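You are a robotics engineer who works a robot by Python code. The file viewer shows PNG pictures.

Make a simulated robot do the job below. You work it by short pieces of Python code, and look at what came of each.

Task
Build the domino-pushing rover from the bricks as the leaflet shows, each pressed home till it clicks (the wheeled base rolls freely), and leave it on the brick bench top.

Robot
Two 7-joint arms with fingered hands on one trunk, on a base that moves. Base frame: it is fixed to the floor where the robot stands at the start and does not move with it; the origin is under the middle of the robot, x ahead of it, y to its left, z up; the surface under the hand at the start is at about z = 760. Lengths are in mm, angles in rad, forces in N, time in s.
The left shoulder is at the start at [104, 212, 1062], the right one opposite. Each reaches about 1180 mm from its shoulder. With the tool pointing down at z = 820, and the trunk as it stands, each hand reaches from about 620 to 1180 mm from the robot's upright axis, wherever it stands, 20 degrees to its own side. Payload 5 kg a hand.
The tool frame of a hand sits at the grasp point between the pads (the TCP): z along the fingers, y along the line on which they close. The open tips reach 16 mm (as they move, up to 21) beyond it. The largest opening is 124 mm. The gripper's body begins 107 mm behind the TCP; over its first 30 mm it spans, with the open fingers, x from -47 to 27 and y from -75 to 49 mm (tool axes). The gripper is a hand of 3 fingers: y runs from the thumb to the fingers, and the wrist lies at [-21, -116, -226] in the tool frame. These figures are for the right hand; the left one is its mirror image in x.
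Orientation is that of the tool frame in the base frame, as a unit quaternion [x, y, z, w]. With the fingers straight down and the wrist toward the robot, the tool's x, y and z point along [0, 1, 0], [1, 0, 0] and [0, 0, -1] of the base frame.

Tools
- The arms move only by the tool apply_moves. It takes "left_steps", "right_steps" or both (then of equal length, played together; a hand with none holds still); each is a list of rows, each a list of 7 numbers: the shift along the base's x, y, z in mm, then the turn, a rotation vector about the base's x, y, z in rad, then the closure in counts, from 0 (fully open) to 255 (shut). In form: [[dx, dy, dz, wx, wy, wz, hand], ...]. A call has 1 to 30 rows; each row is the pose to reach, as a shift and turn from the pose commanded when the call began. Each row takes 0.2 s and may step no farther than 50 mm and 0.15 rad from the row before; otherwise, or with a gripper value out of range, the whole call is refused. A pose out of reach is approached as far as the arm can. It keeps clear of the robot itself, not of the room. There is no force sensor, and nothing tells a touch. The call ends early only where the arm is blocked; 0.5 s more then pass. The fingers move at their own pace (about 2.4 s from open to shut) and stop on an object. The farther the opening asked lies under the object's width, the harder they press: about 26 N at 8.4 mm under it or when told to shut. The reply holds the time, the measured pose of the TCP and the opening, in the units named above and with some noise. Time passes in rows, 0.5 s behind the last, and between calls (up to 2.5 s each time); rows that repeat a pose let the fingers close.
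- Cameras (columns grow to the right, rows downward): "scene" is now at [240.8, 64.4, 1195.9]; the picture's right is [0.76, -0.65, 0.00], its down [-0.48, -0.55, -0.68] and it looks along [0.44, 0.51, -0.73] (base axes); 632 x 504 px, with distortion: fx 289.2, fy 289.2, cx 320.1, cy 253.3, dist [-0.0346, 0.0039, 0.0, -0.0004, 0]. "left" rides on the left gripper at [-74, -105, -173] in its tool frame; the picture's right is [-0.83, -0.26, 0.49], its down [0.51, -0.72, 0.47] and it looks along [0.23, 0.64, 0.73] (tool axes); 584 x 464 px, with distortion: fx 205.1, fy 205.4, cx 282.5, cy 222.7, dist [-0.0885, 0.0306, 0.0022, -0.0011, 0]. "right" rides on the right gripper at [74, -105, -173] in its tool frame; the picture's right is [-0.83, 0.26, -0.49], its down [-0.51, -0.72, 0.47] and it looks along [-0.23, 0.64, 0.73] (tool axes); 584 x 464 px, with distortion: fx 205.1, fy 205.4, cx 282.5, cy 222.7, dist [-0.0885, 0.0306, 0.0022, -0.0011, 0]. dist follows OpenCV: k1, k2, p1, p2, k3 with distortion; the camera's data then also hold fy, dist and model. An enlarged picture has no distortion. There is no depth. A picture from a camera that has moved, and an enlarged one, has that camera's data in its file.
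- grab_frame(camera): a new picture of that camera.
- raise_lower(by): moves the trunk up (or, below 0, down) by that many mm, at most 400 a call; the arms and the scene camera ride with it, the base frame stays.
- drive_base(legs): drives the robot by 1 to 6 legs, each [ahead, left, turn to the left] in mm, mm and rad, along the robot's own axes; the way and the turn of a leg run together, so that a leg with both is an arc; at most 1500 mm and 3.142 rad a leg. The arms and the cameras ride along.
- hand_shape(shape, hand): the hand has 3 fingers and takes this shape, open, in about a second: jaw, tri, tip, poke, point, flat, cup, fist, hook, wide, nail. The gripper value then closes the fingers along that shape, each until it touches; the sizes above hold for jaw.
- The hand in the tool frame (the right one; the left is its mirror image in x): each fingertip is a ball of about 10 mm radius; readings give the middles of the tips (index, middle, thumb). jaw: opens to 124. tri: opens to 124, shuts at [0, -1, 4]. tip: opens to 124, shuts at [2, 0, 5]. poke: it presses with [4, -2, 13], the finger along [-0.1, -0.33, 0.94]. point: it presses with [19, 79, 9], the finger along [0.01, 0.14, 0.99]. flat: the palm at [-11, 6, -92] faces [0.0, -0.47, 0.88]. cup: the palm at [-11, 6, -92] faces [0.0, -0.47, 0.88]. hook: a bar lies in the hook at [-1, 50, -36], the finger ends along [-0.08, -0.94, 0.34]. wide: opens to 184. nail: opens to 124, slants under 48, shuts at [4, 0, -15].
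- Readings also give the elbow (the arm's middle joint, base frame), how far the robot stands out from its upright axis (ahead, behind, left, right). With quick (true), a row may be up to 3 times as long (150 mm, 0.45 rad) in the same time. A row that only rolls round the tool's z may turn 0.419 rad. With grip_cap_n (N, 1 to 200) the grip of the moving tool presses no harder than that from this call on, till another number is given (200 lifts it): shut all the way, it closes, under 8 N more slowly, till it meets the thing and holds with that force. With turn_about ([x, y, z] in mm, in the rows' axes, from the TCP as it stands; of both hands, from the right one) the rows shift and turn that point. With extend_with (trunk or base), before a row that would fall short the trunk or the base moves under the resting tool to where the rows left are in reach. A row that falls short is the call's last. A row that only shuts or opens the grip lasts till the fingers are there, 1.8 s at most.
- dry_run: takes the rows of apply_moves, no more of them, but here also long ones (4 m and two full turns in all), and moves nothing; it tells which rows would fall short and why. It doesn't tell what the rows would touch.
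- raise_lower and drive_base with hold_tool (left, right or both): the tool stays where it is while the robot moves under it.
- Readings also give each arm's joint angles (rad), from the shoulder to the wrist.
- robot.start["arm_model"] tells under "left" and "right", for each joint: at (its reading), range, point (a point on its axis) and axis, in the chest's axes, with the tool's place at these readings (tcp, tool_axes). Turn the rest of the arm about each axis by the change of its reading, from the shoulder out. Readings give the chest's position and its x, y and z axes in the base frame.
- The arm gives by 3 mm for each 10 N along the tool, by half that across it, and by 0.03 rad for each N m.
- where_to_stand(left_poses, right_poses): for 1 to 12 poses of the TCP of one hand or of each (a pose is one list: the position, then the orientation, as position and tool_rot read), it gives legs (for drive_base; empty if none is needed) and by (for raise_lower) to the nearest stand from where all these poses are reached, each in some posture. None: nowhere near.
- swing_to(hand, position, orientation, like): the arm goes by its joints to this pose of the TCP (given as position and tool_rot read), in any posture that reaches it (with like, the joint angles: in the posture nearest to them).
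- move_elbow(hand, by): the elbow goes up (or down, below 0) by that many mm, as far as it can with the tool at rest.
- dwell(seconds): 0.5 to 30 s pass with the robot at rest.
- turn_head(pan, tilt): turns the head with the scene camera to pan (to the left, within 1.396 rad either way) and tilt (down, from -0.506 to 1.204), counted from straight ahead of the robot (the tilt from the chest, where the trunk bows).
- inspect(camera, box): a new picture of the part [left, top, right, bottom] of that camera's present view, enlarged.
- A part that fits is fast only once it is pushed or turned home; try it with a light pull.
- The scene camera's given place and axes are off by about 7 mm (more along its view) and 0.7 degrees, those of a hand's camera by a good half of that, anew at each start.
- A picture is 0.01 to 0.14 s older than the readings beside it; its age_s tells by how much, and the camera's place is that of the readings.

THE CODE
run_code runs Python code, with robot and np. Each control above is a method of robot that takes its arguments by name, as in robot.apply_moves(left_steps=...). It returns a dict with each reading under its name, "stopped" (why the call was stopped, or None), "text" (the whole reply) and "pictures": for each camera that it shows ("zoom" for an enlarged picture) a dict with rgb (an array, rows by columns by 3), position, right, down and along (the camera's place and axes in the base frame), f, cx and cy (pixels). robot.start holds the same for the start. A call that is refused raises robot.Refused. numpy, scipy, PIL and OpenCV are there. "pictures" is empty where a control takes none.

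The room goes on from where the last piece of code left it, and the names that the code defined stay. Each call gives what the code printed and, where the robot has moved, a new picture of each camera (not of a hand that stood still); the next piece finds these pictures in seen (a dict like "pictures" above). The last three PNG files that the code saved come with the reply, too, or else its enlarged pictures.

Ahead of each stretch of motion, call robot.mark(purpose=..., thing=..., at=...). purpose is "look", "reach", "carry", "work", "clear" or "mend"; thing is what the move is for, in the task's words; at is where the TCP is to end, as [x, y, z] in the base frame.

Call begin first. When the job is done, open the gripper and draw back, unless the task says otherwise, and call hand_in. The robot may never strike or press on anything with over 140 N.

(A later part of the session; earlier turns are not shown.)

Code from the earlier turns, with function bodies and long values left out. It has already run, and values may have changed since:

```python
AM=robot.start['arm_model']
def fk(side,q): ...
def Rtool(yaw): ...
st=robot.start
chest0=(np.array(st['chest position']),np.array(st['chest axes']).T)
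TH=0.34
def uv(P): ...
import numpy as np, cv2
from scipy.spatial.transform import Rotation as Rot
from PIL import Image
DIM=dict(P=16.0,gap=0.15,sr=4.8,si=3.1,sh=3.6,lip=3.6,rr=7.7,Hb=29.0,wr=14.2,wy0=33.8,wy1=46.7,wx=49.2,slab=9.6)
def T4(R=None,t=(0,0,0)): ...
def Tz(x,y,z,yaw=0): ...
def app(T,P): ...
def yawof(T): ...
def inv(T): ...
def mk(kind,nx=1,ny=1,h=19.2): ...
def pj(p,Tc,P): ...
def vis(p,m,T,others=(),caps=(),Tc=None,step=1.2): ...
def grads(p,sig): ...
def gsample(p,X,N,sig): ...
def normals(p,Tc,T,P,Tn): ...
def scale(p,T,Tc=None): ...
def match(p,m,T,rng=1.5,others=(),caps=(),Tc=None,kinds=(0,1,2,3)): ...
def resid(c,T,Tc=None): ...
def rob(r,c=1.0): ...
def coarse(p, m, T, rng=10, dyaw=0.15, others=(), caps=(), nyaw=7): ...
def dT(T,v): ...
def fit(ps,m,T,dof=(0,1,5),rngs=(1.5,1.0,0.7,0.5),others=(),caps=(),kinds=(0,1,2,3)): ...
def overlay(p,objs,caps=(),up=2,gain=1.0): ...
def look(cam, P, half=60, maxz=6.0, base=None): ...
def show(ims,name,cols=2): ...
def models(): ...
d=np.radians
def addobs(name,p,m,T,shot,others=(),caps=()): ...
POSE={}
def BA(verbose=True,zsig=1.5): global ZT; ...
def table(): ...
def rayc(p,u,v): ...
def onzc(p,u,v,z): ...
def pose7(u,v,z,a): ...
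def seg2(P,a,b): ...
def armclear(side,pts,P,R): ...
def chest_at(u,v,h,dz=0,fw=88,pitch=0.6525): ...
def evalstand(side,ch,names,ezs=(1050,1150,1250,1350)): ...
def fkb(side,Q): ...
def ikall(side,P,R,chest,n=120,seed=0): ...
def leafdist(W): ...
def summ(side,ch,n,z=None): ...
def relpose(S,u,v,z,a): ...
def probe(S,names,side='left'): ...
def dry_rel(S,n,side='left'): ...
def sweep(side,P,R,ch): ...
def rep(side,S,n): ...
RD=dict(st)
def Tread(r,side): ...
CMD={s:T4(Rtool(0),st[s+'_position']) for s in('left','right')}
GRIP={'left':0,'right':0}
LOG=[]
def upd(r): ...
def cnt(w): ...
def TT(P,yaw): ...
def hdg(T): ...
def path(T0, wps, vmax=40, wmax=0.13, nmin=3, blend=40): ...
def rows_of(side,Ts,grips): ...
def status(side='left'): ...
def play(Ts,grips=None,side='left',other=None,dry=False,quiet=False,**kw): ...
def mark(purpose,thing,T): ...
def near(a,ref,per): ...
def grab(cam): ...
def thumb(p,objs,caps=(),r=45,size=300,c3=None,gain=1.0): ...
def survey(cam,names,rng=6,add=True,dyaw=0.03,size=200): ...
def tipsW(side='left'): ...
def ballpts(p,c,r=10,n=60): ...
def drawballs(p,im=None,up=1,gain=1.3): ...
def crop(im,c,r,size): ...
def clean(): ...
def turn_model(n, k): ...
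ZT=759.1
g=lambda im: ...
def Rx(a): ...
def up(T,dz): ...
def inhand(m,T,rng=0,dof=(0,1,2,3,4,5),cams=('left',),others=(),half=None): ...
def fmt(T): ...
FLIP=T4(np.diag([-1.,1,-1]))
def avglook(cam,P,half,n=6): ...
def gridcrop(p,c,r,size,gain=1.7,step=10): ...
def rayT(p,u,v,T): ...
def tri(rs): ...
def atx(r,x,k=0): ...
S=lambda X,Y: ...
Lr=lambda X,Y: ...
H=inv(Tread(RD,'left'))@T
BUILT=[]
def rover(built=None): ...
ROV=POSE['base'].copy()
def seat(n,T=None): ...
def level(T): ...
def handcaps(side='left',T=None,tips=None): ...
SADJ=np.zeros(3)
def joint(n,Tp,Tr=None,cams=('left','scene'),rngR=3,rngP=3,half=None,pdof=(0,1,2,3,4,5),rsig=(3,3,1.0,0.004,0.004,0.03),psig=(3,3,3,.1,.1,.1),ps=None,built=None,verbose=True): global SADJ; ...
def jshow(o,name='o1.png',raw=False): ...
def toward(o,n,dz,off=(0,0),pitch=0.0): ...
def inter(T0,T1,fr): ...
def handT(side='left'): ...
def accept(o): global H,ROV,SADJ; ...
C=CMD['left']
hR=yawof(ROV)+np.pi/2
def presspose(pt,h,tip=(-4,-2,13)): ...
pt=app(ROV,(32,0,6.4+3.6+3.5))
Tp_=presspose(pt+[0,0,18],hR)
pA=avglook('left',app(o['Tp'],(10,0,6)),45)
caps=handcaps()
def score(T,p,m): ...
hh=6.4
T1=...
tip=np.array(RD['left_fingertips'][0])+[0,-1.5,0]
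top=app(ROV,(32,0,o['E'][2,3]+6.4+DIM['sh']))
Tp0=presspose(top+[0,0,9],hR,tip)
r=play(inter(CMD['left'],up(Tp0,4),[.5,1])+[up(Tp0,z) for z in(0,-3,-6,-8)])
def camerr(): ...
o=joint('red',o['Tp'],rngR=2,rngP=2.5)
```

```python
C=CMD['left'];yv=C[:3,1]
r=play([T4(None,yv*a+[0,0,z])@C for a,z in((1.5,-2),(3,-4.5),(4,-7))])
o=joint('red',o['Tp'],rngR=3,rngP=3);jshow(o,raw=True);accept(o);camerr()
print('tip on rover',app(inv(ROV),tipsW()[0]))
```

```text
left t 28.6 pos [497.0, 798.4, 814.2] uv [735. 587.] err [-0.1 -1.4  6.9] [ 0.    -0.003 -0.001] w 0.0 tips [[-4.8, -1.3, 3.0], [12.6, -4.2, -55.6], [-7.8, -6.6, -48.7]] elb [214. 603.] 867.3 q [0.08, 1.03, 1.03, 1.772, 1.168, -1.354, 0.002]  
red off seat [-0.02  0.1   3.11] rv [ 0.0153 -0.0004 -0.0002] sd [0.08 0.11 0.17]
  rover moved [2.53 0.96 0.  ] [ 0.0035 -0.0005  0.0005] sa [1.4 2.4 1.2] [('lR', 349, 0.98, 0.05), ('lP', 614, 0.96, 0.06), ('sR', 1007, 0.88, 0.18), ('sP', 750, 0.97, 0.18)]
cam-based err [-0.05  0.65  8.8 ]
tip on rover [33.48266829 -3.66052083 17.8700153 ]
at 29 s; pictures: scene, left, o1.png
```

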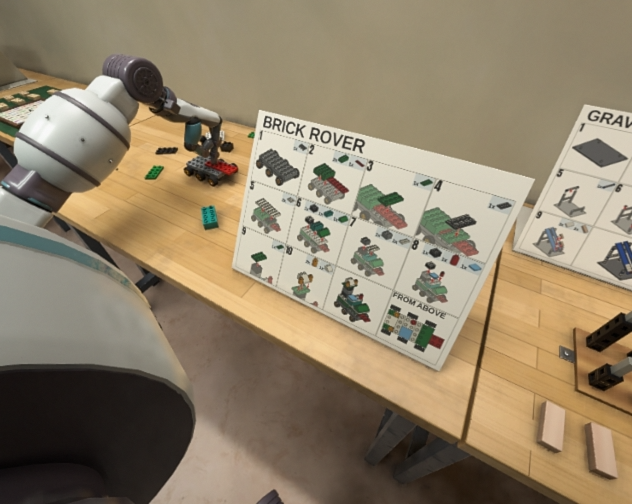

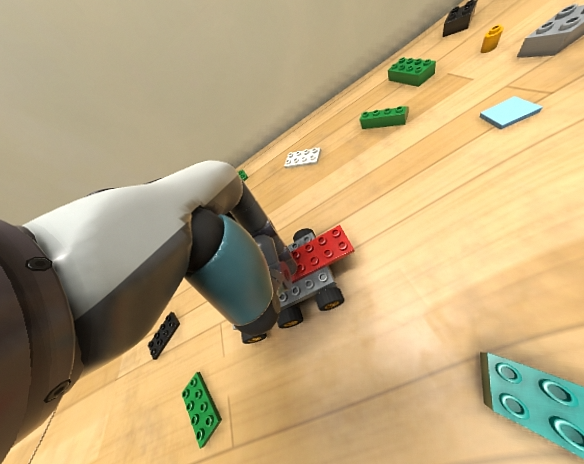

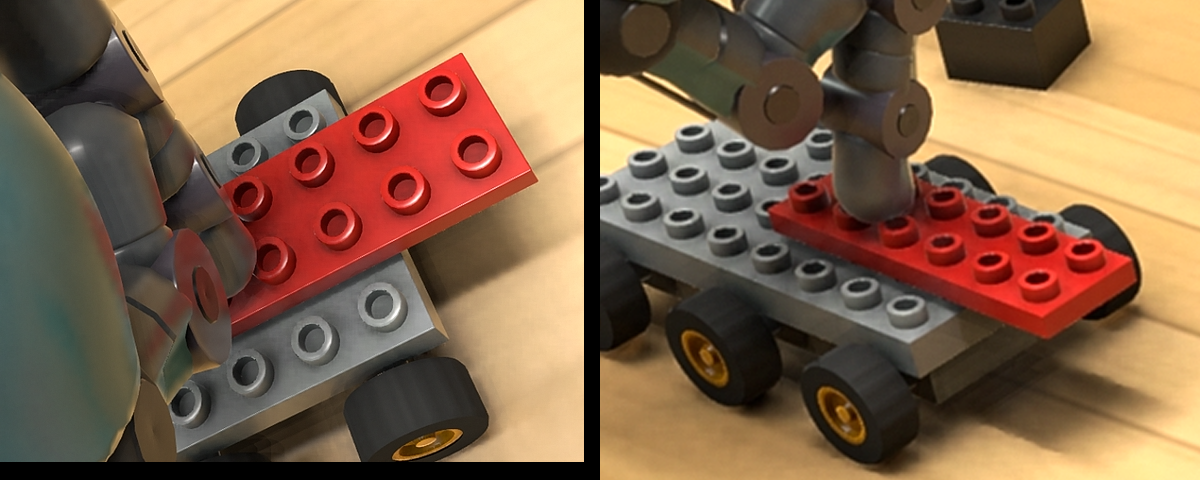

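```python
C=CMD['left'];yv=C[:3,1]
r=play([T4(None,yv*a+[0,0,z])@C for a,z in((0.5,-2.5),(1,-5))])
o=joint('red',o['Tp'],rngR=3,rngP=3.5);jshow(o,raw=True);accept(o);camerr()
print('tip on rover',app(inv(ROV),tipsW()[0]))
```

```text
left t 29.5 pos [497.8, 798.5, 815.0] uv [736. 587.] err [-0.3 -1.5 12.7] [-0.004 -0.005 -0.003] w 0.0 tips [[-5.3, -2.6, 3.8], [12.6, -4.2, -55.6], [-7.8, -6.6, -48.7]] elb [214. 603.] 867.3 q [0.082, 1.03, 1.025, 1.766, 1.169, -1.349, 0.0]  
red off seat [-0.02  0.08  2.86] rv [ 0.0071  0.0009 -0.0006] sd [0.08 0.11 0.16]
  rover moved [ 1.64 -0.54 -0.86] [ 0.003  -0.0007 -0.001 ] sa [ 1.3  2.1 -0.1] [('lR', 373, 0.98, 0.05), ('lP', 623, 0.93, 0.05), ('sR', 1011, 0.88, 0.18), ('sP', 759, 0.97, 0.18)]
cam-based err [-1.000e-02 -7.200e-01  1.243e+01]
tip on rover [32.49276049 -3.59408506 18.74754145]
at 30 s; pictures: scene, o1.png
```

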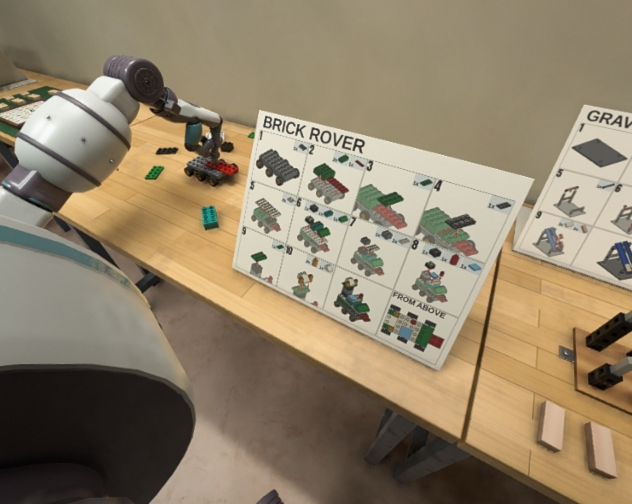

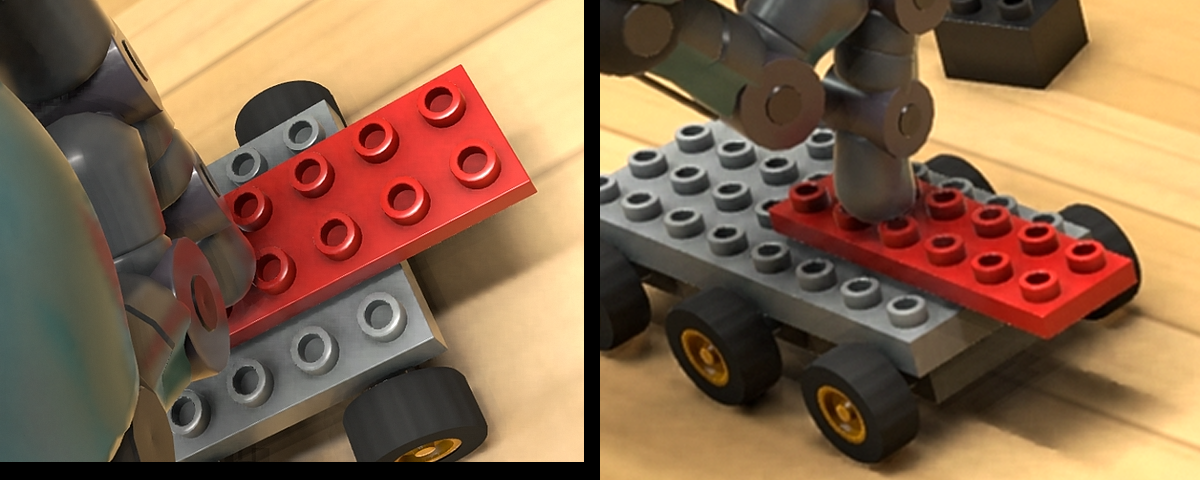

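```python
C=CMD['left'];yv=C[:3,1]
r=play([T4(None,yv*a+[0,0,z])@C for a,z in((0.3,-2.5),(.6,-5))])
o=joint('red',o['Tp'],rngR=3,rngP=3.5);jshow(o,raw=True);accept(o);camerr()
print('tip on rover',app(inv(ROV),tipsW()[0]))
```

```text
left t 30.5 pos [498.5, 798.9, 812.5] uv [736. 587.] err [-0.1 -1.3 15.2] [-0.003 -0.01  -0.004] w 0.0 tips [[-5.7, -1.4, 2.5], [12.6, -4.2, -55.6], [-8.1, -5.3, -48.9]] elb [212. 601.] 862.2 q [0.084, 1.026, 1.021, 1.765, 1.168, -1.34, -0.003]  
red off seat [0.01 0.04 0.1 ] rv [ 0.0063  0.0004 -0.0012] sd [0.08 0.11 0.16]
  rover moved [-1.12  0.28 -0.06] [ 0.0027 -0.0005  0.0007] sa [ 1.7  2.  -0.4] [('lR', 360, 0.98, 0.05), ('lP', 629, 0.91, 0.06), ('sR', 1035, 0.86, 0.18), ('sP', 749, 0.97, 0.19)]
cam-based err [-0.6  -0.49 14.97]
tip on rover [33.82135917 -1.90747337 17.60819083]
at 31 s; pictures: scene, o1.png
```

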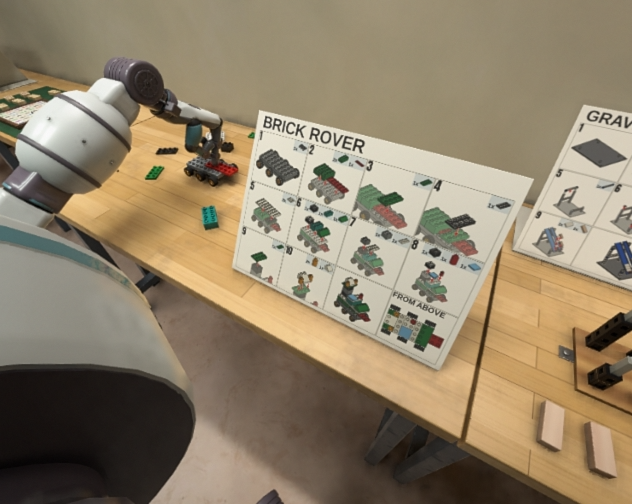

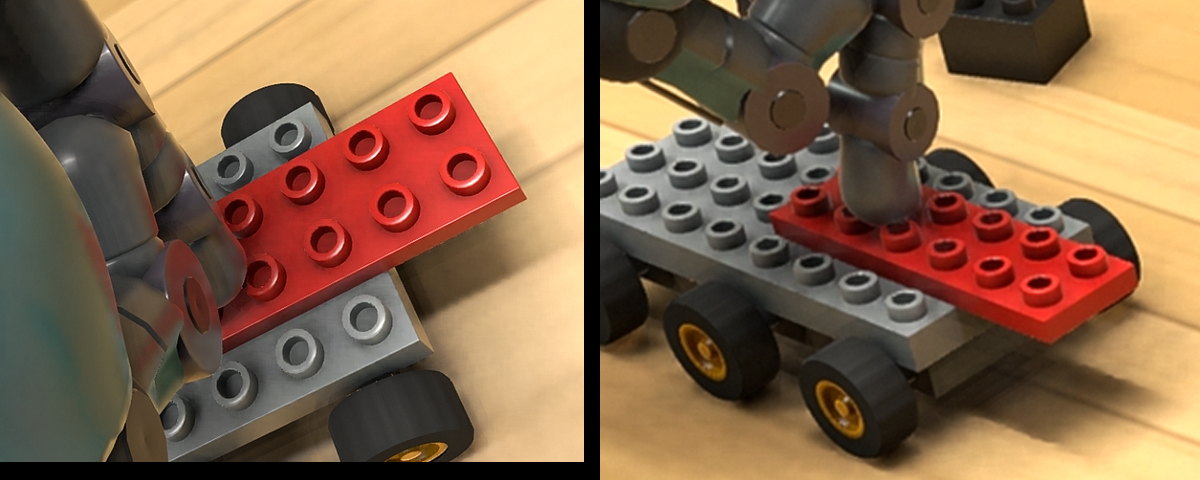

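```python
BUILT.append('red')
C=CMD['left'];Tup=up(C,100)
mark('clear','red 2x6 plate',Tup)
r=play([up(C,z) for z in(8,20,45,75,95,100)])
o=joint(None,None,rngR=3);accept(o)
mark('reach','green 2x4 brick',Tup)
r=robot.hand_shape(shape='jaw',hand='left');upd(r);GRIP['left']=0
r=robot.drive_base(legs=[[-52,282,-0.163]],hold_tool='left');upd(r);print(r['text']);print(uv(RD['robot x, y, heading']))
status()
```

```text
left t 32.3 pos [497.8, 800.4, 898.2] uv [736. 589.] err [-0.8  0.2  0.9] [0.    0.    0.001] w 0.0 tips [[-3.7, 0.7, 4.3], [12.6, -4.2, -55.6], [-9.5, -3.8, -49.3]] elb [238. 613.] 898.3 q [0.091, 1.117, 1.136, 1.763, 1.222, -1.48, 0.03]  
  rover moved [3.2  4.63 0.14] [-0.001   0.0013  0.0238] sa [ 3.2  1.6 -0.2] [('lR', 646, 0.36, 0.16), ('sR', 1460, 0.66, 0.36)]
t: 39.6
left_position: [494.2, 797.1, 897.7]
left_tool_rot: [0.594, 0.805, -0.001, -0.001]
left_width: 122.3
left_shape: jaw
left_fingertips: [[-9.1, 71.3, 3.5], [15.2, 71.2, 5.6], [0.4, -73.3, 1.0]]
left_joint angles: [0.047, 0.972, 1.171, 2.361, 1.098, -1.714, 0.567]
left_elbow: [46.1, 900.5, 852.9]
right_position: [411.8, -123.6, 1119.8]
right_tool_rot: [0.874, 0.486, 0.0, 0.001]
right_width: 123.6
right_shape: jaw
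right_fingertips: [[9.1, 70.6, 4.0], [-16.4, 72.1, 5.5], [-0.6, -71.4, 1.7]]
right_joint angles: [2.648, 1.311, -1.166, 2.382, 1.581, -1.967, 1.361]
right_elbow: [103.6, -418.0, 1135.9]
trunk travel left (down, up): [-249.0, 314.0]
robot x, y, heading: [-30.1, 277.6, -0.16]
stands out: [587.0, 300.0, 708.0, 749.0]
chest position: [56.7, 266.0, 1073.3]
chest axes: [[0.7844, -0.1245, -0.6077], [0.1567, 0.9877, -0.0001], [0.6002, -0.0951, 0.7942]]
head pan, tilt: [0.859, 0.822]
[ 64.19910135 271.74665662]
left t 39.6 pos [494.2, 797.1, 897.7] uv [732. 587.] err [-4.4 -3.1  0.4] [-0.     0.003  0.005] w 122.3 tips [[-9.1, 71.3, 3.5], [15.2, 71.2, 5.6], [0.4, -73.3, 1.0]] elb [344. 834.] 852.9 q [0.047, 0.972, 1.171, 2.361, 1.098, -1.714, 0.567]
at 40 s; pictures: scene, right, left, 472_zoom.png, 474_zoom.png
```

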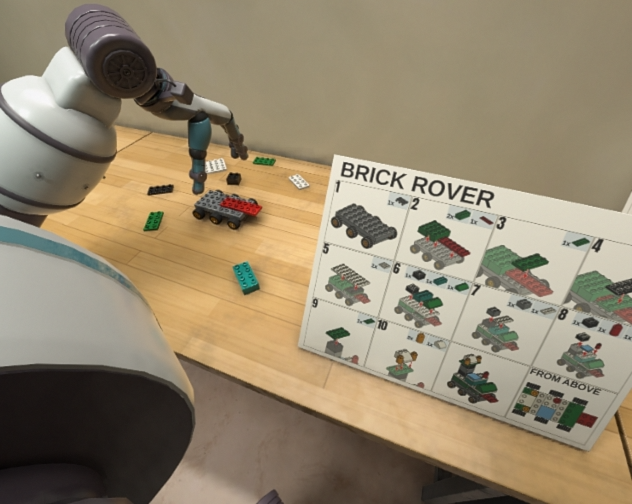

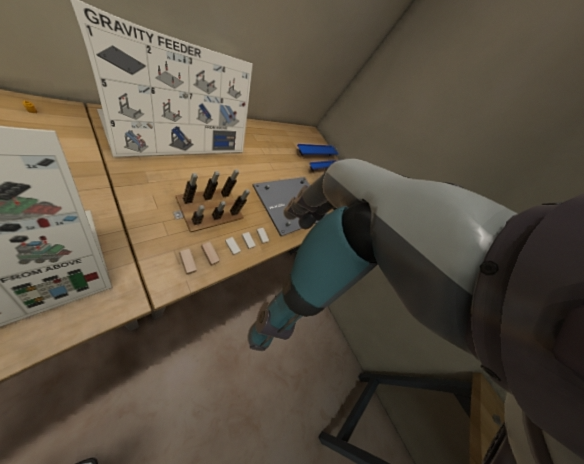

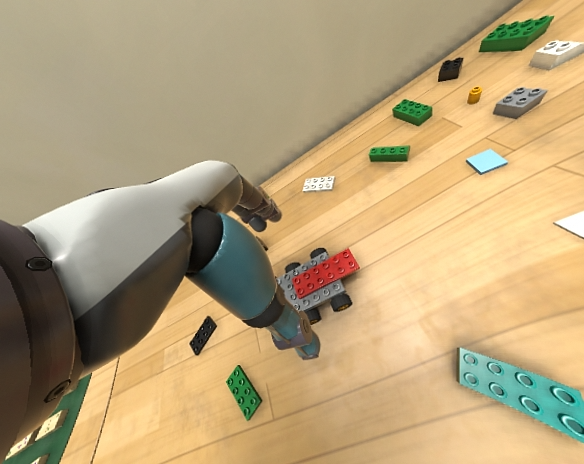

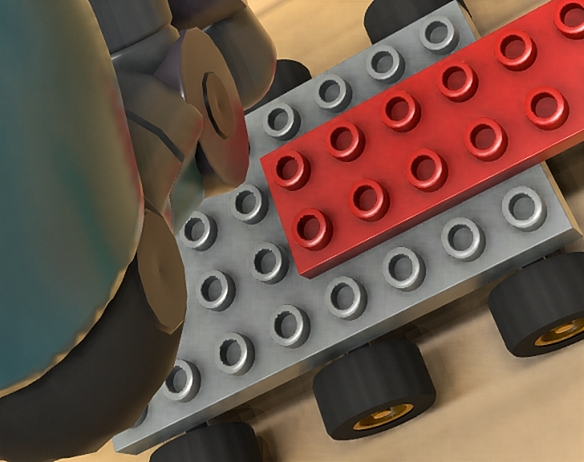

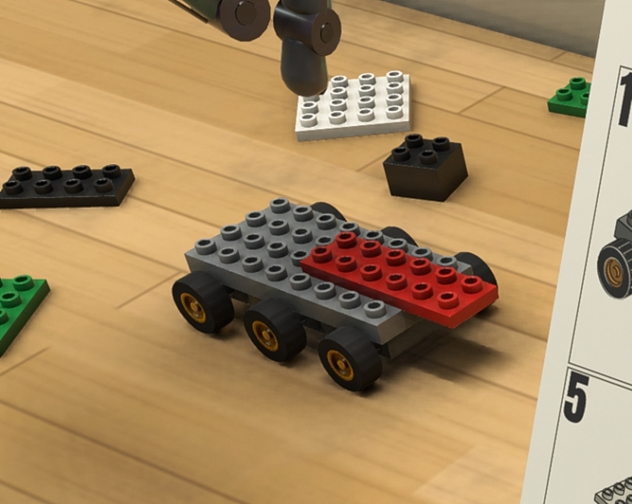

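```python
CMD['left']=TT(RD['left_position'],hdg(Tread(RD,'left')));CMD['right']=Tread(RD,'right')
def findrover(rng=14,cam='scene'):
    global ROV
    mr=rover();p=look(cam,ROV[:3,3]+[0,0,10],90);p['adj']=T4(None,SADJ if cam=='scene' else (0,0,0));caps=handcaps()
    T,s=coarse(p,mr,ROV,rng,0.06,caps=caps,nyaw=7);T,cs,e=fit([p],mr,T,caps=caps)
    print('rover moved',np.round(app(inv(ROV),T[:3,3]),1),round(yawof(T)-yawof(ROV),4),e);ROV=T;return p
ROV=Tz(*POSE['base'][:3,3],yawof(POSE['base']));SADJ=np.zeros(3)
p=findrover();print(fmt(ROV))
psn=grab('scene');P=onzc(psn,264,161,ZT+6);POSE['gp2']=Tz(P[0],P[1],ZT,d(10))
th=survey('scene',['gp2'],rng=14,dyaw=0.6,size=180)+survey('scene',['teal','gp1','kp','w4A','kA','wp'],rng=10,add=False,size=180)
th+=survey('left',['teal','gp1','kp','wp','gs','tile','gbA','grey','kB','oA','gbB','ws'],rng=10,add=False,size=180)
show(th+[thumb(p,[(rover(),ROV)],handcaps(),90,180)],'o1.png',7)
```

```text
rover moved [-4.   7.6  0. ] 0.0121 [(0.17, 0.97)]
[496.6  833.22 791.57] rv [ 0.      0.     -1.2534]
scene gp2 [1.6 1.3] 18.8 [(0.22, 0.96)]
scene teal [ 0.5 -0.9] 0.0 [(0.11, 0.95)]
scene gp1 [ 0.5 -1. ] -0.0 [(0.13, 0.97)]
scene kp [ 0.4 -1.1] -0.1 [(0.2, 0.97)]
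scene w4A [ 0.2 -1.3] 0.0 [(0.23, 0.86)]
scene kA [ 0.2 -1.1] -0.1 [(0.14, 0.97)]
scene wp [ 0.5 -0.8] -0.0 [(0.2, 0.95)]
left teal [1.  0.9] 0.0 [(0.15, 1.0)]
left gp1 [1.1 0.5] -0.0 [(0.11, 0.97)]
left kp [1.1 0.7] -0.2 [(0.11, 0.98)]
left wp [0.7 0.5] -0.1 [(0.19, 0.88)]
left gs [0.4 0.7] -0.1 [(0.15, 0.95)]
left tile [0.5 1.1] -0.0 [(0.16, 1.0)]
left gbA [0.3 0.7] 0.1 [(0.13, 0.99)]
left grey [0.2 1.1] -0.2 [(0.14, 0.99)]
left kB [0.1 0.6] -0.3 [(0.16, 0.98)]
left oA [0. 1.] 0.0 [(0.12, 0.99)]
left gbB [-0.   0.9] 0.0 [(0.14, 0.99)]
left ws [-0.2  1.4] -0.4 [(0.12, 0.83)]
at 40 s; pictures: o1.png
```

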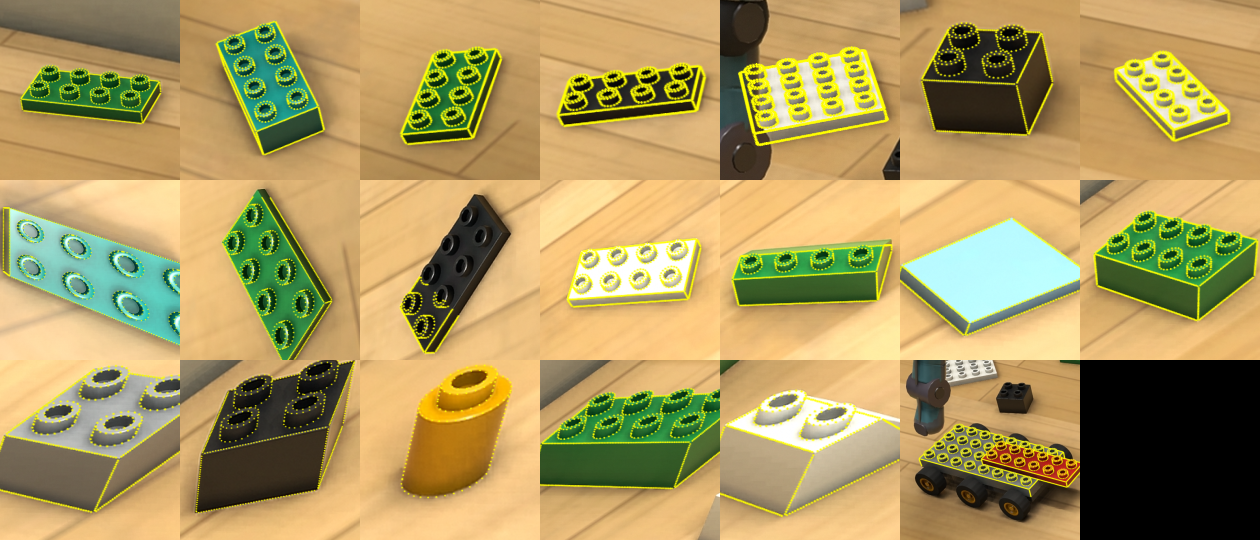

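```python
def nopic(): Image.fromarray(np.zeros((8,8,3),np.uint8)).save('o1.png')
pw_=look('left',POSE['ws'][:3,3],35);res=[]
for lip in(3.6,4.2,4.8,5.4,6.0,6.4):
    DIM['lip']=lip;m=mk('slope',2,2);T1,cs,e=fit([pw_],m,POSE['ws']);c=match(pw_,m,T1,2.0,kinds=(0,));ok=c['P'][:,0]>3;res.append(np.mean(np.minimum(np.abs(resid(c,T1))[ok]/c['s'],.8)))
print(np.round(res,3));DIM['lip']=(3.6,4.2,4.8,5.4,6.0,6.4)[int(np.argmin(res))];M=models()
import io,contextlib
with contextlib.redirect_stdout(io.StringIO()):
    survey('scene',['teal','gp1','kp','kA','wp'],rng=3);survey('left',['teal','gp1','wp','gs','tile','gbA','grey','kB','oA','gbB'],rng=3)
BA()
def chestnow(rd=None):
    rd=RD if rd is None else rd;R=np.array(rd['chest axes']).T;u,_,vt=np.linalg.svd(R);return np.array(rd['chest position']),u@vt
def simarm(Ts,q=None,ch=None,side='left',verbose=True):
    q=np.array(RD[side+'_joint angles'] if q is None else q,float);cp,cR=chestnow() if ch is None else ch;rg=np.array(AM[side]['range']);out=[]
    for T in Ts:
        Pc=cR.T@(T[:3,3]-cp);Rc=cR.T@T[:3,:3]
        for it in range(12):
            p,Rr,pts,axs=fk(side,q);e=np.r_[Pc-p,300*Rot.from_matrix(Rc@Rr.T).as_rotvec()];J=np.vstack([np.cross(axs,p-pts).T,300*axs.T])
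            for k in range(3):
                dq=J.T@np.linalg.solve(J@J.T+25*np.eye(6),e);blk=((q<=rg[:,0]+.021)&(dq<0))|((q>=rg[:,1]-.021)&(dq>0))
                if not blk.any():break
                J=J.copy();J[:,blk]=0
            q=np.clip(q+dq*min(1,0.08/max(1e-9,np.abs(dq).max())),rg[:,0]+.02,rg[:,1]-.02)
        W=pts@cR.T+cp;out.append((q.copy(),W,np.linalg.norm(e),armclear(side,W,T[:3,3],T[:3,:3])))
    if verbose:
        onb=[x[1][3][2] for x in out if uv(x[1][3])[0]>330]
        print('sim: end elbow',np.round(uv(out[-1][1][3])),round(out[-1][1][3][2]),'lowest elbow over bench',round(min(onb)) if onb else None,'leaflet clear',round(min(x[3] for x in out)),'err',round(max(x[2] for x in out),1),'q',np.round(q,2))
    return out
_=simarm(path(T4(Rtool(0),st['left_position']),[TT([300,660,900],0.5),TT([270,659,821],0.6)]),st['left_joint angles'],chest0);print('was',LOG[0]['left_joint angles'])
def graspT(n,h,tipz,tips=(3.4,-0.9,4.8),lx=0):
    R=Rtool(h);P=POSE[n][:3,3].copy();P[2]=ZT+tipz;return T4(R,P-R@(np.array(tips)-[lx,0,0]))
def headfor(n,ref,per=np.pi): return near(yawof(POSE[n])+np.pi/2,d(ref)+TH,per)
h=headfor('gbA',7);Tg=graspT('gbA',h,14.5);pre=up(Tg,45)
Ts=path(CMD['left'],[up(Tg,95),pre],vmax=38);_=simarm(Ts+[Tg]);play(Ts+[Tg],dry=True);nopic()
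```

```text
[0.573 0.604 0.626 0.539 0.477 0.156]
scene [ -1.42  -4.75 -14.67] [0.0084 0.0085 0.0025] sd [1.  1.1 1.2 0.3 0.4 0.5]
left [-3.53 -0.48  3.78] [-0.0034 -0.0014 -0.0037] sd [1.  1.  1.2 0.3 0.3 0.4]
right [ 1.15  0.62 -4.59] [ 0.0024  0.0077 -0.003 ] sd [1.2 1.2 1.3 0.6 0.6 0.6]
ZT 759.02 1.29 Hb 32.47 0.25
bad [('kp', ('scene', 0), 0.33), ('w4A', ('scene', 0), 0.33)]
shots {('left', 1): [0.4, 0.1, -0.0, -0.2, 0.1, 0.4], ('left', 2): [-0.5, 0.0, 0.4, 0.3, -0.2, -0.2], ('left', 23): [0.2, 0.0, -0.6, -0.2, 0.3, -0.1], ('right', 0): [0.0, 0.0, -0.0, 0.0, 0.0, -0.0], ('scene', 0): [0.1, 0.0, -0.0, 0.0, 0.1, -0.1], ('scene', 23): [-0.1, -0.0, 0.0, 0.0, -0.1, 0.1]}
sim: end elbow [ 87. 468.] 700 lowest elbow over bench 960 leaflet clear 131 err 0.0 q [ 0.18  0.5   1.41  2.39  0.96 -1.87  0.11]
was [-0.103, 0.532, 1.424, 2.396, 1.068, -1.644, 0.257]
sim: end elbow [657. 644.] 1187 lowest elbow over bench 859 leaflet clear 77 err 0.0 q [-0.33  2.12  0.68  1.9   1.02 -1.08  1.67]
15 rows: every row is in reach
left fingertips at the last pose, as now bent (base frame): [[873.0, 602.0, 774.0], [863.0, 623.0, 773.0], [741.0, 545.0, 776.0]]
at 40 s; pictures: scene, o1.png
```

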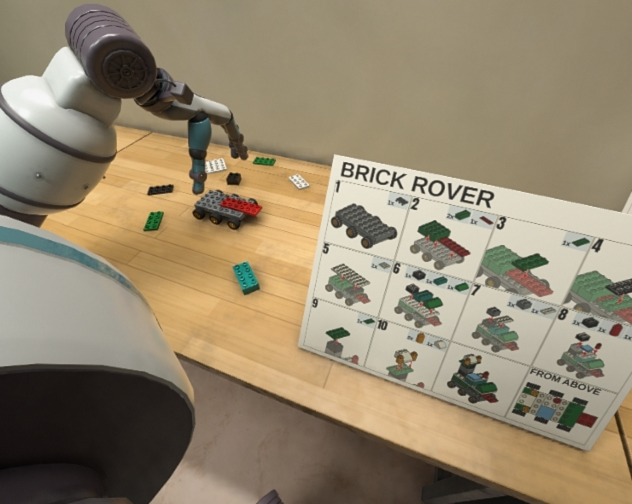

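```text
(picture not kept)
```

```python
mark('reach','green 2x4 brick',Tg)
r=play(Ts,cnt(82))
def locate(n,rng=4,size=400,half=None):
    m=M[n];caps=handcaps();p=look('left',POSE[n][:3,3]+[0,0,8],half or max(m['nx'],m['ny'])*8+22)
    T,s=coarse(p,m,POSE[n],rng,0.03,caps=caps,nyaw=3);T,cs,e=fit([p],m,T,caps=caps)
    Tz_,_,e2=fit([p],m,T,dof=(0,1,2,5),caps=caps,rngs=(.8,.5))
    print(n,'shift',np.round(T[:2,3]-POSE[n][:2,3],1),round(yawof(T)-yawof(POSE[n]),3),e,'free z',round(Tz_[2,3]-T[2,3],1));POSE[n]=T
    show([drawballs(p,overlay(p,[(m,T)],caps,up=1))],'o1.png');return T
locate('gbA')
```

```text
left t 42.9 pos [805.6, 578.8, 825.8] uv [953. 277.] err [-0.3  0.9  2.5] [ 0.001  0.006 -0.001] w 83.0 tips [[-8.4, 49.7, 5.3], [15.1, 51.2, 4.6], [-0.3, -51.8, 4.4]] elb [647. 655.] 1199.6 q [-0.265, 2.101, 0.702, 1.906, 1.096, -1.131, 1.587]  
gbA shift [-0.7 -0.4] -0.002 [(0.08, 0.96)] free z 0.5
at 43 s; pictures: scene, left, o1.png
```

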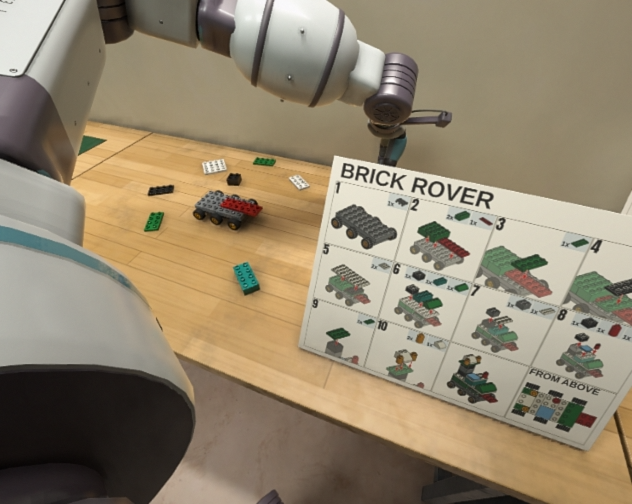

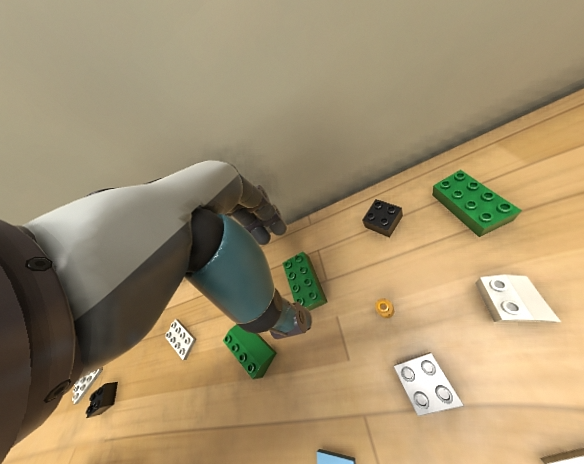

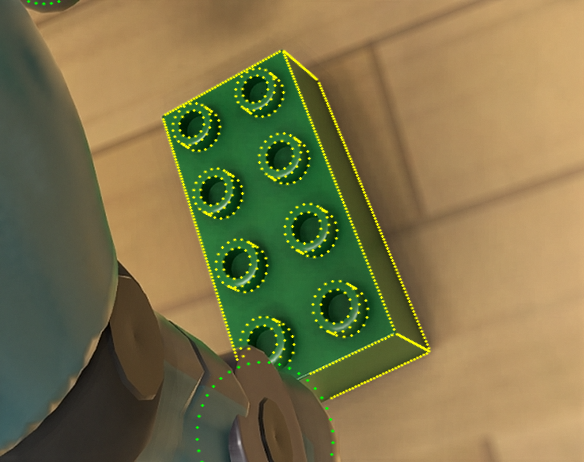

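```python
h=headfor('gbA',7);Tg=graspT('gbA',h,13.5,tips=(4.4,-0.8,4.8))
mark('reach','green 2x4 brick',Tg)
Ts=path(CMD['left'],[up(Tg,18),Tg],vmax=22,blend=10)
r=play(Ts+[Tg],[GRIP['left']]*len(Ts)+[255])
def held(n,T=None,rng=3,pic=True):
    global H
    T,ps,e=inhand(M[n],POSE[n] if T is None else T,rng,half=max(M[n]['nx'],M[n]['ny'])*8+20);H=inv(handT())@T;print(n,'world',fmt(T),'in hand',fmt(H@FLIP),e)
    if pic:show([drawballs(ps[0],overlay(ps[0],[(M[n],T)],handcaps(),up=1))],'o1.png')
    return T
T=held('gbA')
```

```text
left t 46.1 pos [805.1, 576.2, 776.6] uv [951. 275.] err [-0.5 -0.4 -0.7] [0.001 0.006 0.   ] w 54.5 tips [[-8.0, 36.3, 5.0], [14.5, 37.0, 4.9], [0.1, -41.8, 4.5]] elb [658. 641.] 1186.0 q [-0.339, 2.119, 0.681, 1.897, 1.026, -1.08, 1.66]  
gbA world [800.47 578.35 760.09] rv [ 6.0000e-04  1.1300e-02 -1.1155e+00] in hand [ 3.94 -3.03 16.93] rv [-0.0013  0.0059  0.01  ] [(0.06, 0.8)]
at 46 s; pictures: scene, left, o1.png
```

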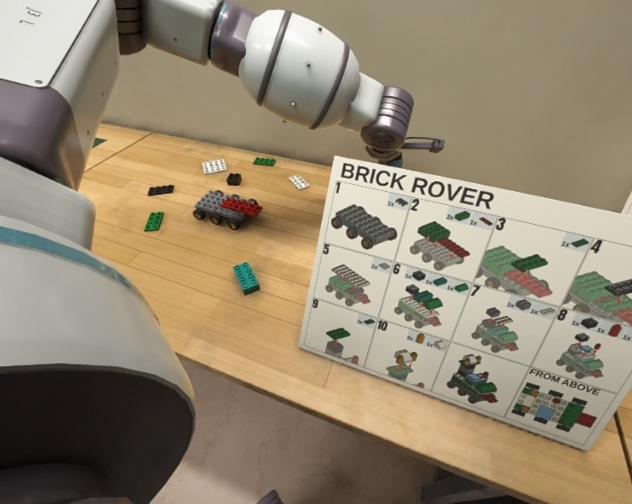

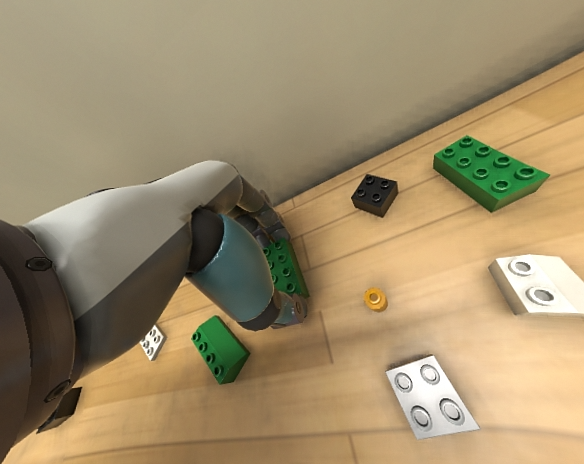

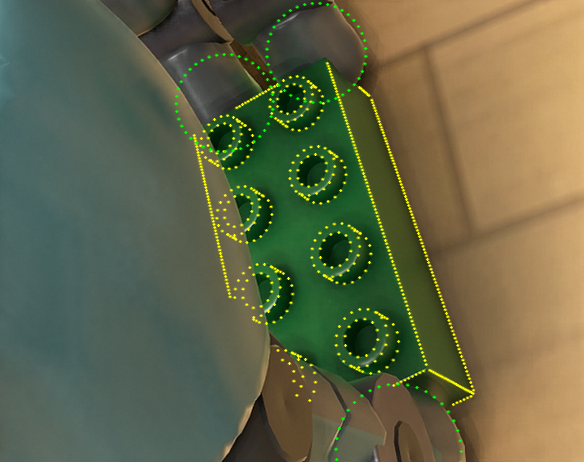

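```python
_hc=handcaps
def handcaps(side='left',T=None,tips=None):
    T=Tread(RD,side) if T is None else T;caps=_hc(side,T,tips)
    tp=np.array(RD[side+'_fingertips'] if tips is None else tips)[2]
    return caps+[(app(T,np.array([0,0.3*tp[1]-40,-66.])),app(T,np.array([-2,-40,-105.])),23.5)]
def carry(n,dz=11,off=(0,0),lift=45,over=35,via=(),go=True,vmax=38):
    hov=seat(n)@T4(None,(off[0],off[1],dz))@inv(H);C=CMD['left']
    Ts=path(C,[up(C,lift)]+list(via)+[up(hov,over),hov],vmax=vmax,blend=35)
    Ts=Ts[:-1]+inter(Ts[-2],Ts[-1],[.7,1])
    simarm(Ts)
    if not go:play(Ts,dry=True);return Ts
    mark('carry',NAME[n],hov);r=play(Ts);return r
NAME=dict(red='red 2x6 plate',gbA='green 2x4 brick',gbB='green 2x4 brick',gp1='green 2x4 plate',kp='black 2x4 plate',w4A='white 4x4 plate',w4B='white 4x4 plate',kA='black 2x2 brick',kB='black 2x2 brick',teal='teal 2x4 brick',gs='green slope brick',grey='grey 2x2 brick',wp='white 2x4 plate',rr='red round brick',tile='blue tile',gp2='green 2x4 plate',ws='white slope brick',oA='orange round brick',oB='orange round brick')
Ts=carry('gbA',dz=12,off=(-1,0),lift=70,go=False)
carry('gbA',dz=12,off=(-1,0),lift=70)
o=joint('gbA',handT()@H);jshow(o);accept(o);camerr();print('in hand',fmt(H@FLIP))
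```

```text
sim: end elbow [289. 825.] 825 lowest elbow over bench 854 leaflet clear 92 err 0.0 q [-0.02  0.85  1.11  2.28  0.99 -1.54  0.45]
17 rows: every row is in reach
left fingertips at the last pose, as now bent (base frame): [[532.0, 850.0, 815.0], [526.0, 873.0, 815.0], [456.0, 833.0, 816.0]]
sim: end elbow [289. 825.] 825 lowest elbow over bench 854 leaflet clear 92 err 0.0 q [-0.02  0.85  1.11  2.28  0.99 -1.54  0.45]
left t 49.7 pos [497.1, 846.1, 818.6] uv [751. 632.] err [ 1.7 -0.6 -1.9] [-0.     0.005 -0.001] w 53.2 tips [[-8.0, 36.3, 5.0], [15.8, 36.0, 4.8], [0.5, -41.1, 3.9]] elb [290. 827.] 830.1 q [-0.037, 0.86, 1.108, 2.276, 0.993, -1.536, 0.459]  
gbA off seat [-0.82  0.2  10.79] rv [-0.0137  0.0077  0.0064] sd [0.11 0.17 0.2 ]
  rover moved [0.96 0.11 0.2 ] [ 0.0028  0.0002 -0.0019] sa [ 0.4  0.1 -0.4] [('lR', 847, 0.98, 0.07), ('lP', 425, 0.93, 0.07), ('sR', 1598, 0.96, 0.17), ('sP', 526, 0.96, 0.14)]
cam-based err [ 0.71 -0.99 -1.34]
in hand [ 3.89 -2.97 16.63] rv [0.002  0.0094 0.0058]
at 50 s; pictures: scene, left, o1.png
```

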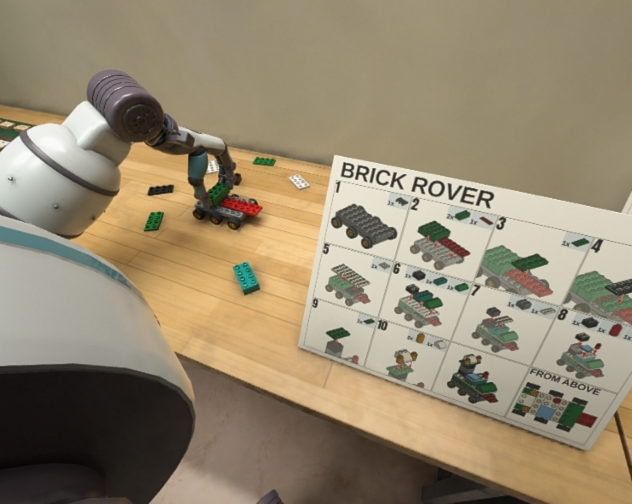

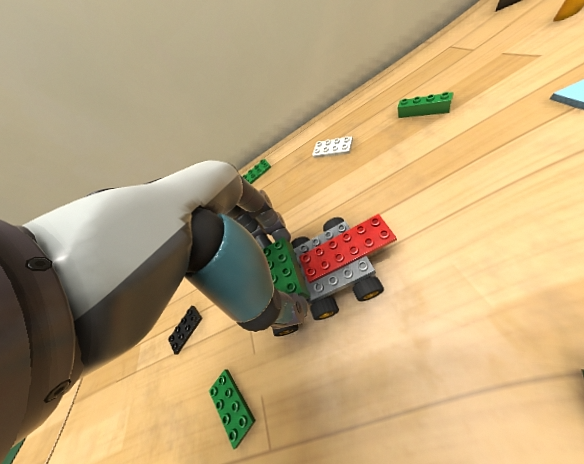

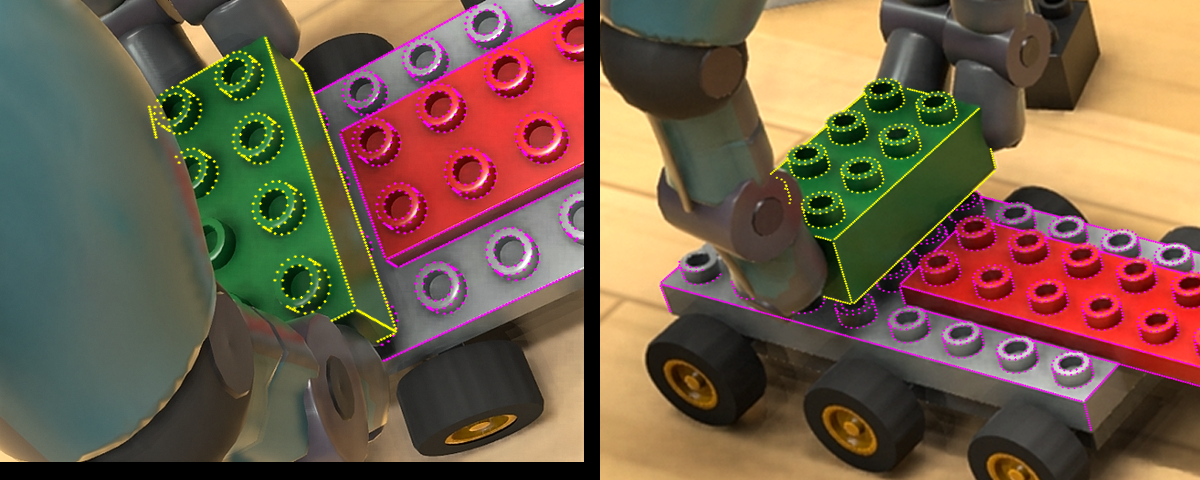

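```python
def setdown(n,o,dz=2.6,off=(0,0),pre=None,prez=5.6):
    Tc_,tgt=toward(o,n,dz,off=off)
    Tm_,_=toward(o,n,prez,off=off if pre is None else pre)
    if o['E'][2,3]>prez+1.5: Ts=inter(CMD['left'],Tm_,[.55,1])+inter(Tm_,Tc_,[.5,1])
    else:
        Tm_=Tc_.copy();Tm_[2,3]=CMD['left'][2,3];Ts=inter(CMD['left'],Tm_,[.5,1])+[Tc_]
    mark('carry',NAME[n],Tc_);r=play(Ts)
    o=joint(n,handT()@H,rngR=2.5,rngP=2);jshow(o);accept(o);camerr();print('in hand',fmt(H@FLIP));return o
o=setdown('gbA',o,off=(-0.2,0),pre=(-0.6,0))
```

```text
left t 50.7 pos [494.4, 845.4, 813.1] uv [748. 632.] err [-0.8 -0.7  0.7] [0.003 0.004 0.007] w 53.2 tips [[-8.0, 36.3, 5.0], [15.8, 36.0, 4.8], [0.5, -41.1, 3.9]] elb [284. 826.] 824.9 q [-0.038, 0.838, 1.101, 2.283, 0.979, -1.517, 0.452]  
gbA off seat [-1.06 -1.77  4.03] rv [-0.0007 -0.0013  0.0074] sd [0.12 0.17 0.21]
  rover moved [0.17 0.84 1.54] [ 0.0038 -0.0004 -0.0013] sa [1.3 0.6 0.9] [('lR', 837, 0.98, 0.08), ('lP', 415, 0.91, 0.07), ('sR', 1459, 0.96, 0.16), ('sP', 480, 0.92, 0.16)]
cam-based err [-0.5  -0.63  1.75]
in hand [ 3.82 -2.89 16.77] rv [0.0032 0.0041 0.0056]
at 51 s; pictures: scene, left, o1.png
```

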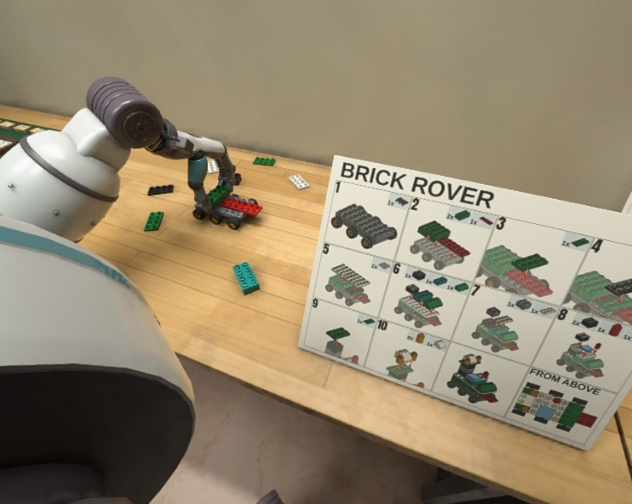

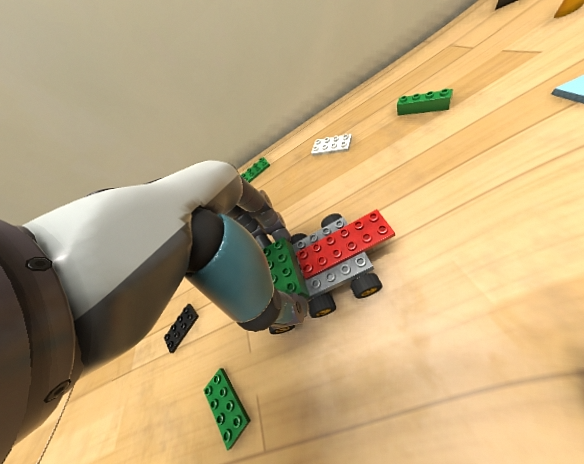

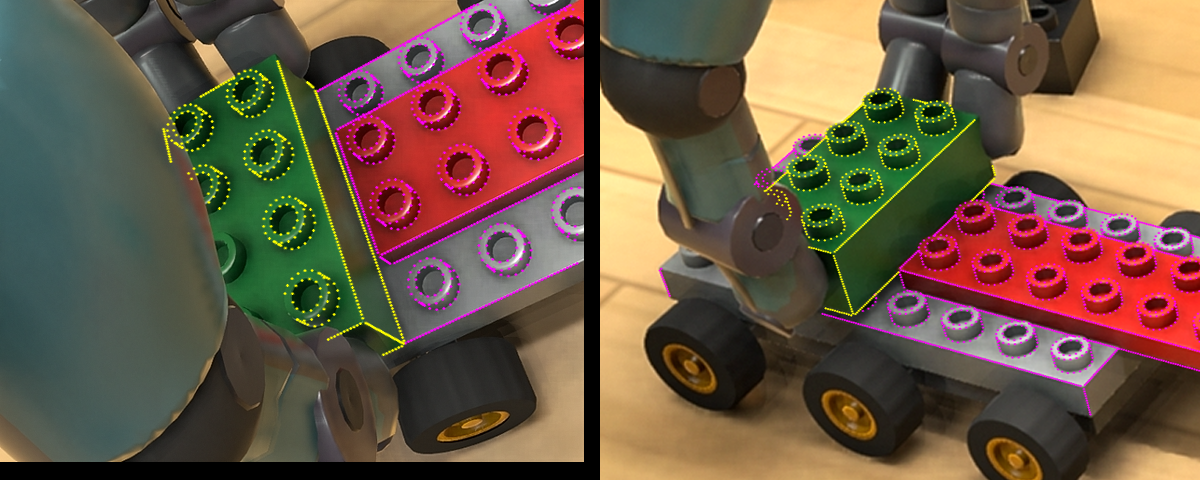

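```python
def slide(n,o,gain=1.0,dz=0.0,extra=(0,0),rows=(.35,.7,1)):
    Tc_,tgt=toward(o,n,o['E'][2,3]+dz,off=(o['E'][0,3]*(1-gain)+extra[0],o['E'][1,3]*(1-gain)+extra[1]))
    Tc_=T4(CMD['left'][:3,:3],CMD['left'][:3,3]+tgt[:3,3]-o['Tp'][:3,3]) if np.linalg.norm(Rot.from_matrix(o['E'][:3,:3]).as_rotvec())<0.012 else Tc_
    mark('work',NAME[n],Tc_);r=play(inter(CMD['left'],Tc_,rows))
    o=joint(n,handT()@H,rngR=2.5,rngP=2);jshow(o);accept(o);camerr();print('in hand',fmt(H@FLIP));return o
o=slide('gbA',o)
```

```text
left t 51.5 pos [496.5, 845.3, 812.8] uv [750. 631.] err [-0.7 -0.4  0.4] [0.003 0.006 0.007] w 53.2 tips [[-8.0, 36.3, 5.0], [15.8, 36.0, 4.8], [-0.1, -42.2, 3.4]] elb [285. 826.] 826.6 q [-0.037, 0.843, 1.098, 2.278, 0.979, -1.515, 0.454]  
gbA off seat [-0.97  0.03  3.97] rv [-0.0036 -0.0054  0.0061] sd [0.12 0.17 0.21]
  rover moved [ 0.75  0.47 -0.77] [ 0.0026 -0.0002 -0.    ] sa [1.6 0.6 0.3] [('lR', 829, 0.98, 0.07), ('lP', 412, 0.9, 0.06), ('sR', 1470, 0.97, 0.16), ('sP', 485, 0.93, 0.15)]
cam-based err [ 0.24 -0.03  0.52]
in hand [ 3.7  -3.25 16.37] rv [0.0049 0.001  0.0056]
at 52 s; pictures: scene, o1.png
```

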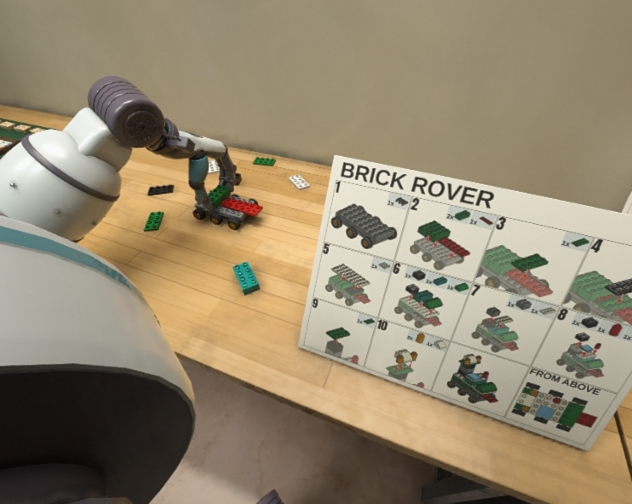

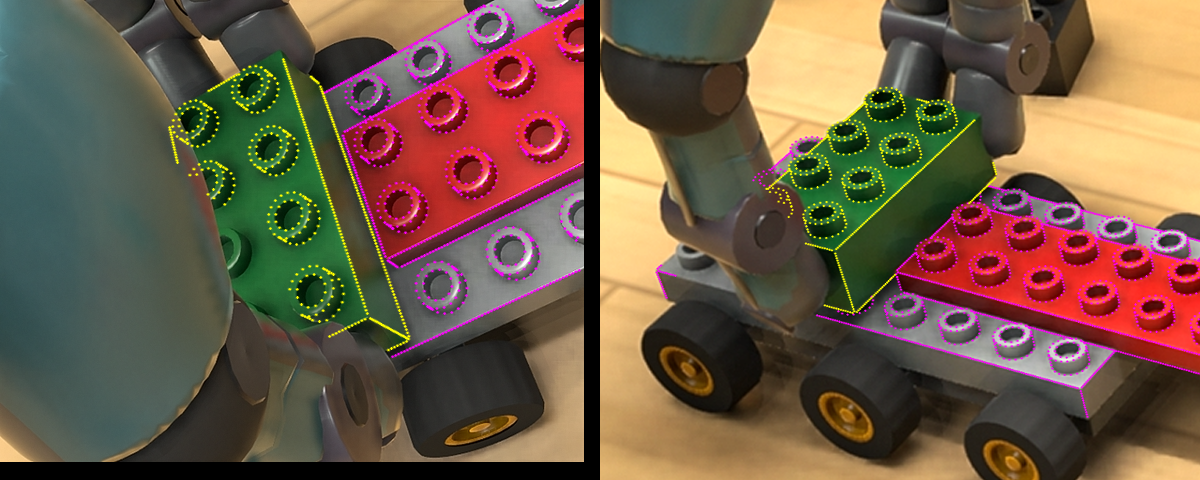

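```python
def push(n,o,zs,**kw):
    C=CMD['left'];mark('work',NAME[n],up(C,zs[-1]));r=play([up(C,z) for z in zs],**kw)
    o=joint(n,seat(n)@T4(None,(0,0,min(3.0,o['E'][2,3]))),rngR=3,rngP=3);jshow(o);accept(o);camerr();print('in hand',fmt(H@FLIP));return o
o=push('gbA',o,(-1.5,-3,-4))
```

```text
left t 52.2 pos [496.6, 845.3, 812.4] uv [750. 631.] err [-0.6 -0.4  4. ] [0.005 0.003 0.007] w 53.0 tips [[-9.1, 34.3, 4.1], [15.8, 36.0, 4.8], [-0.1, -41.7, 2.4]] elb [287. 823.] 824.6 q [-0.037, 0.841, 1.096, 2.278, 0.977, -1.513, 0.454]  
gbA off seat [-0.96  0.08  3.89] rv [-0.0028 -0.009   0.0053] sd [0.12 0.17 0.2 ]
  rover moved [ 0.11 -0.75  0.31] [ 0.0028 -0.0004  0.0003] sa [1.2 0.6 0.4] [('lR', 836, 0.98, 0.08), ('lP', 407, 0.91, 0.06), ('sR', 1465, 0.96, 0.16), ('sP', 478, 0.94, 0.15)]
cam-based err [-0.54 -0.44  4.68]
in hand [ 3.74 -3.11 16.29] rv [ 0.0054 -0.0027  0.0075]
at 52 s; pictures: scene, o1.png
```

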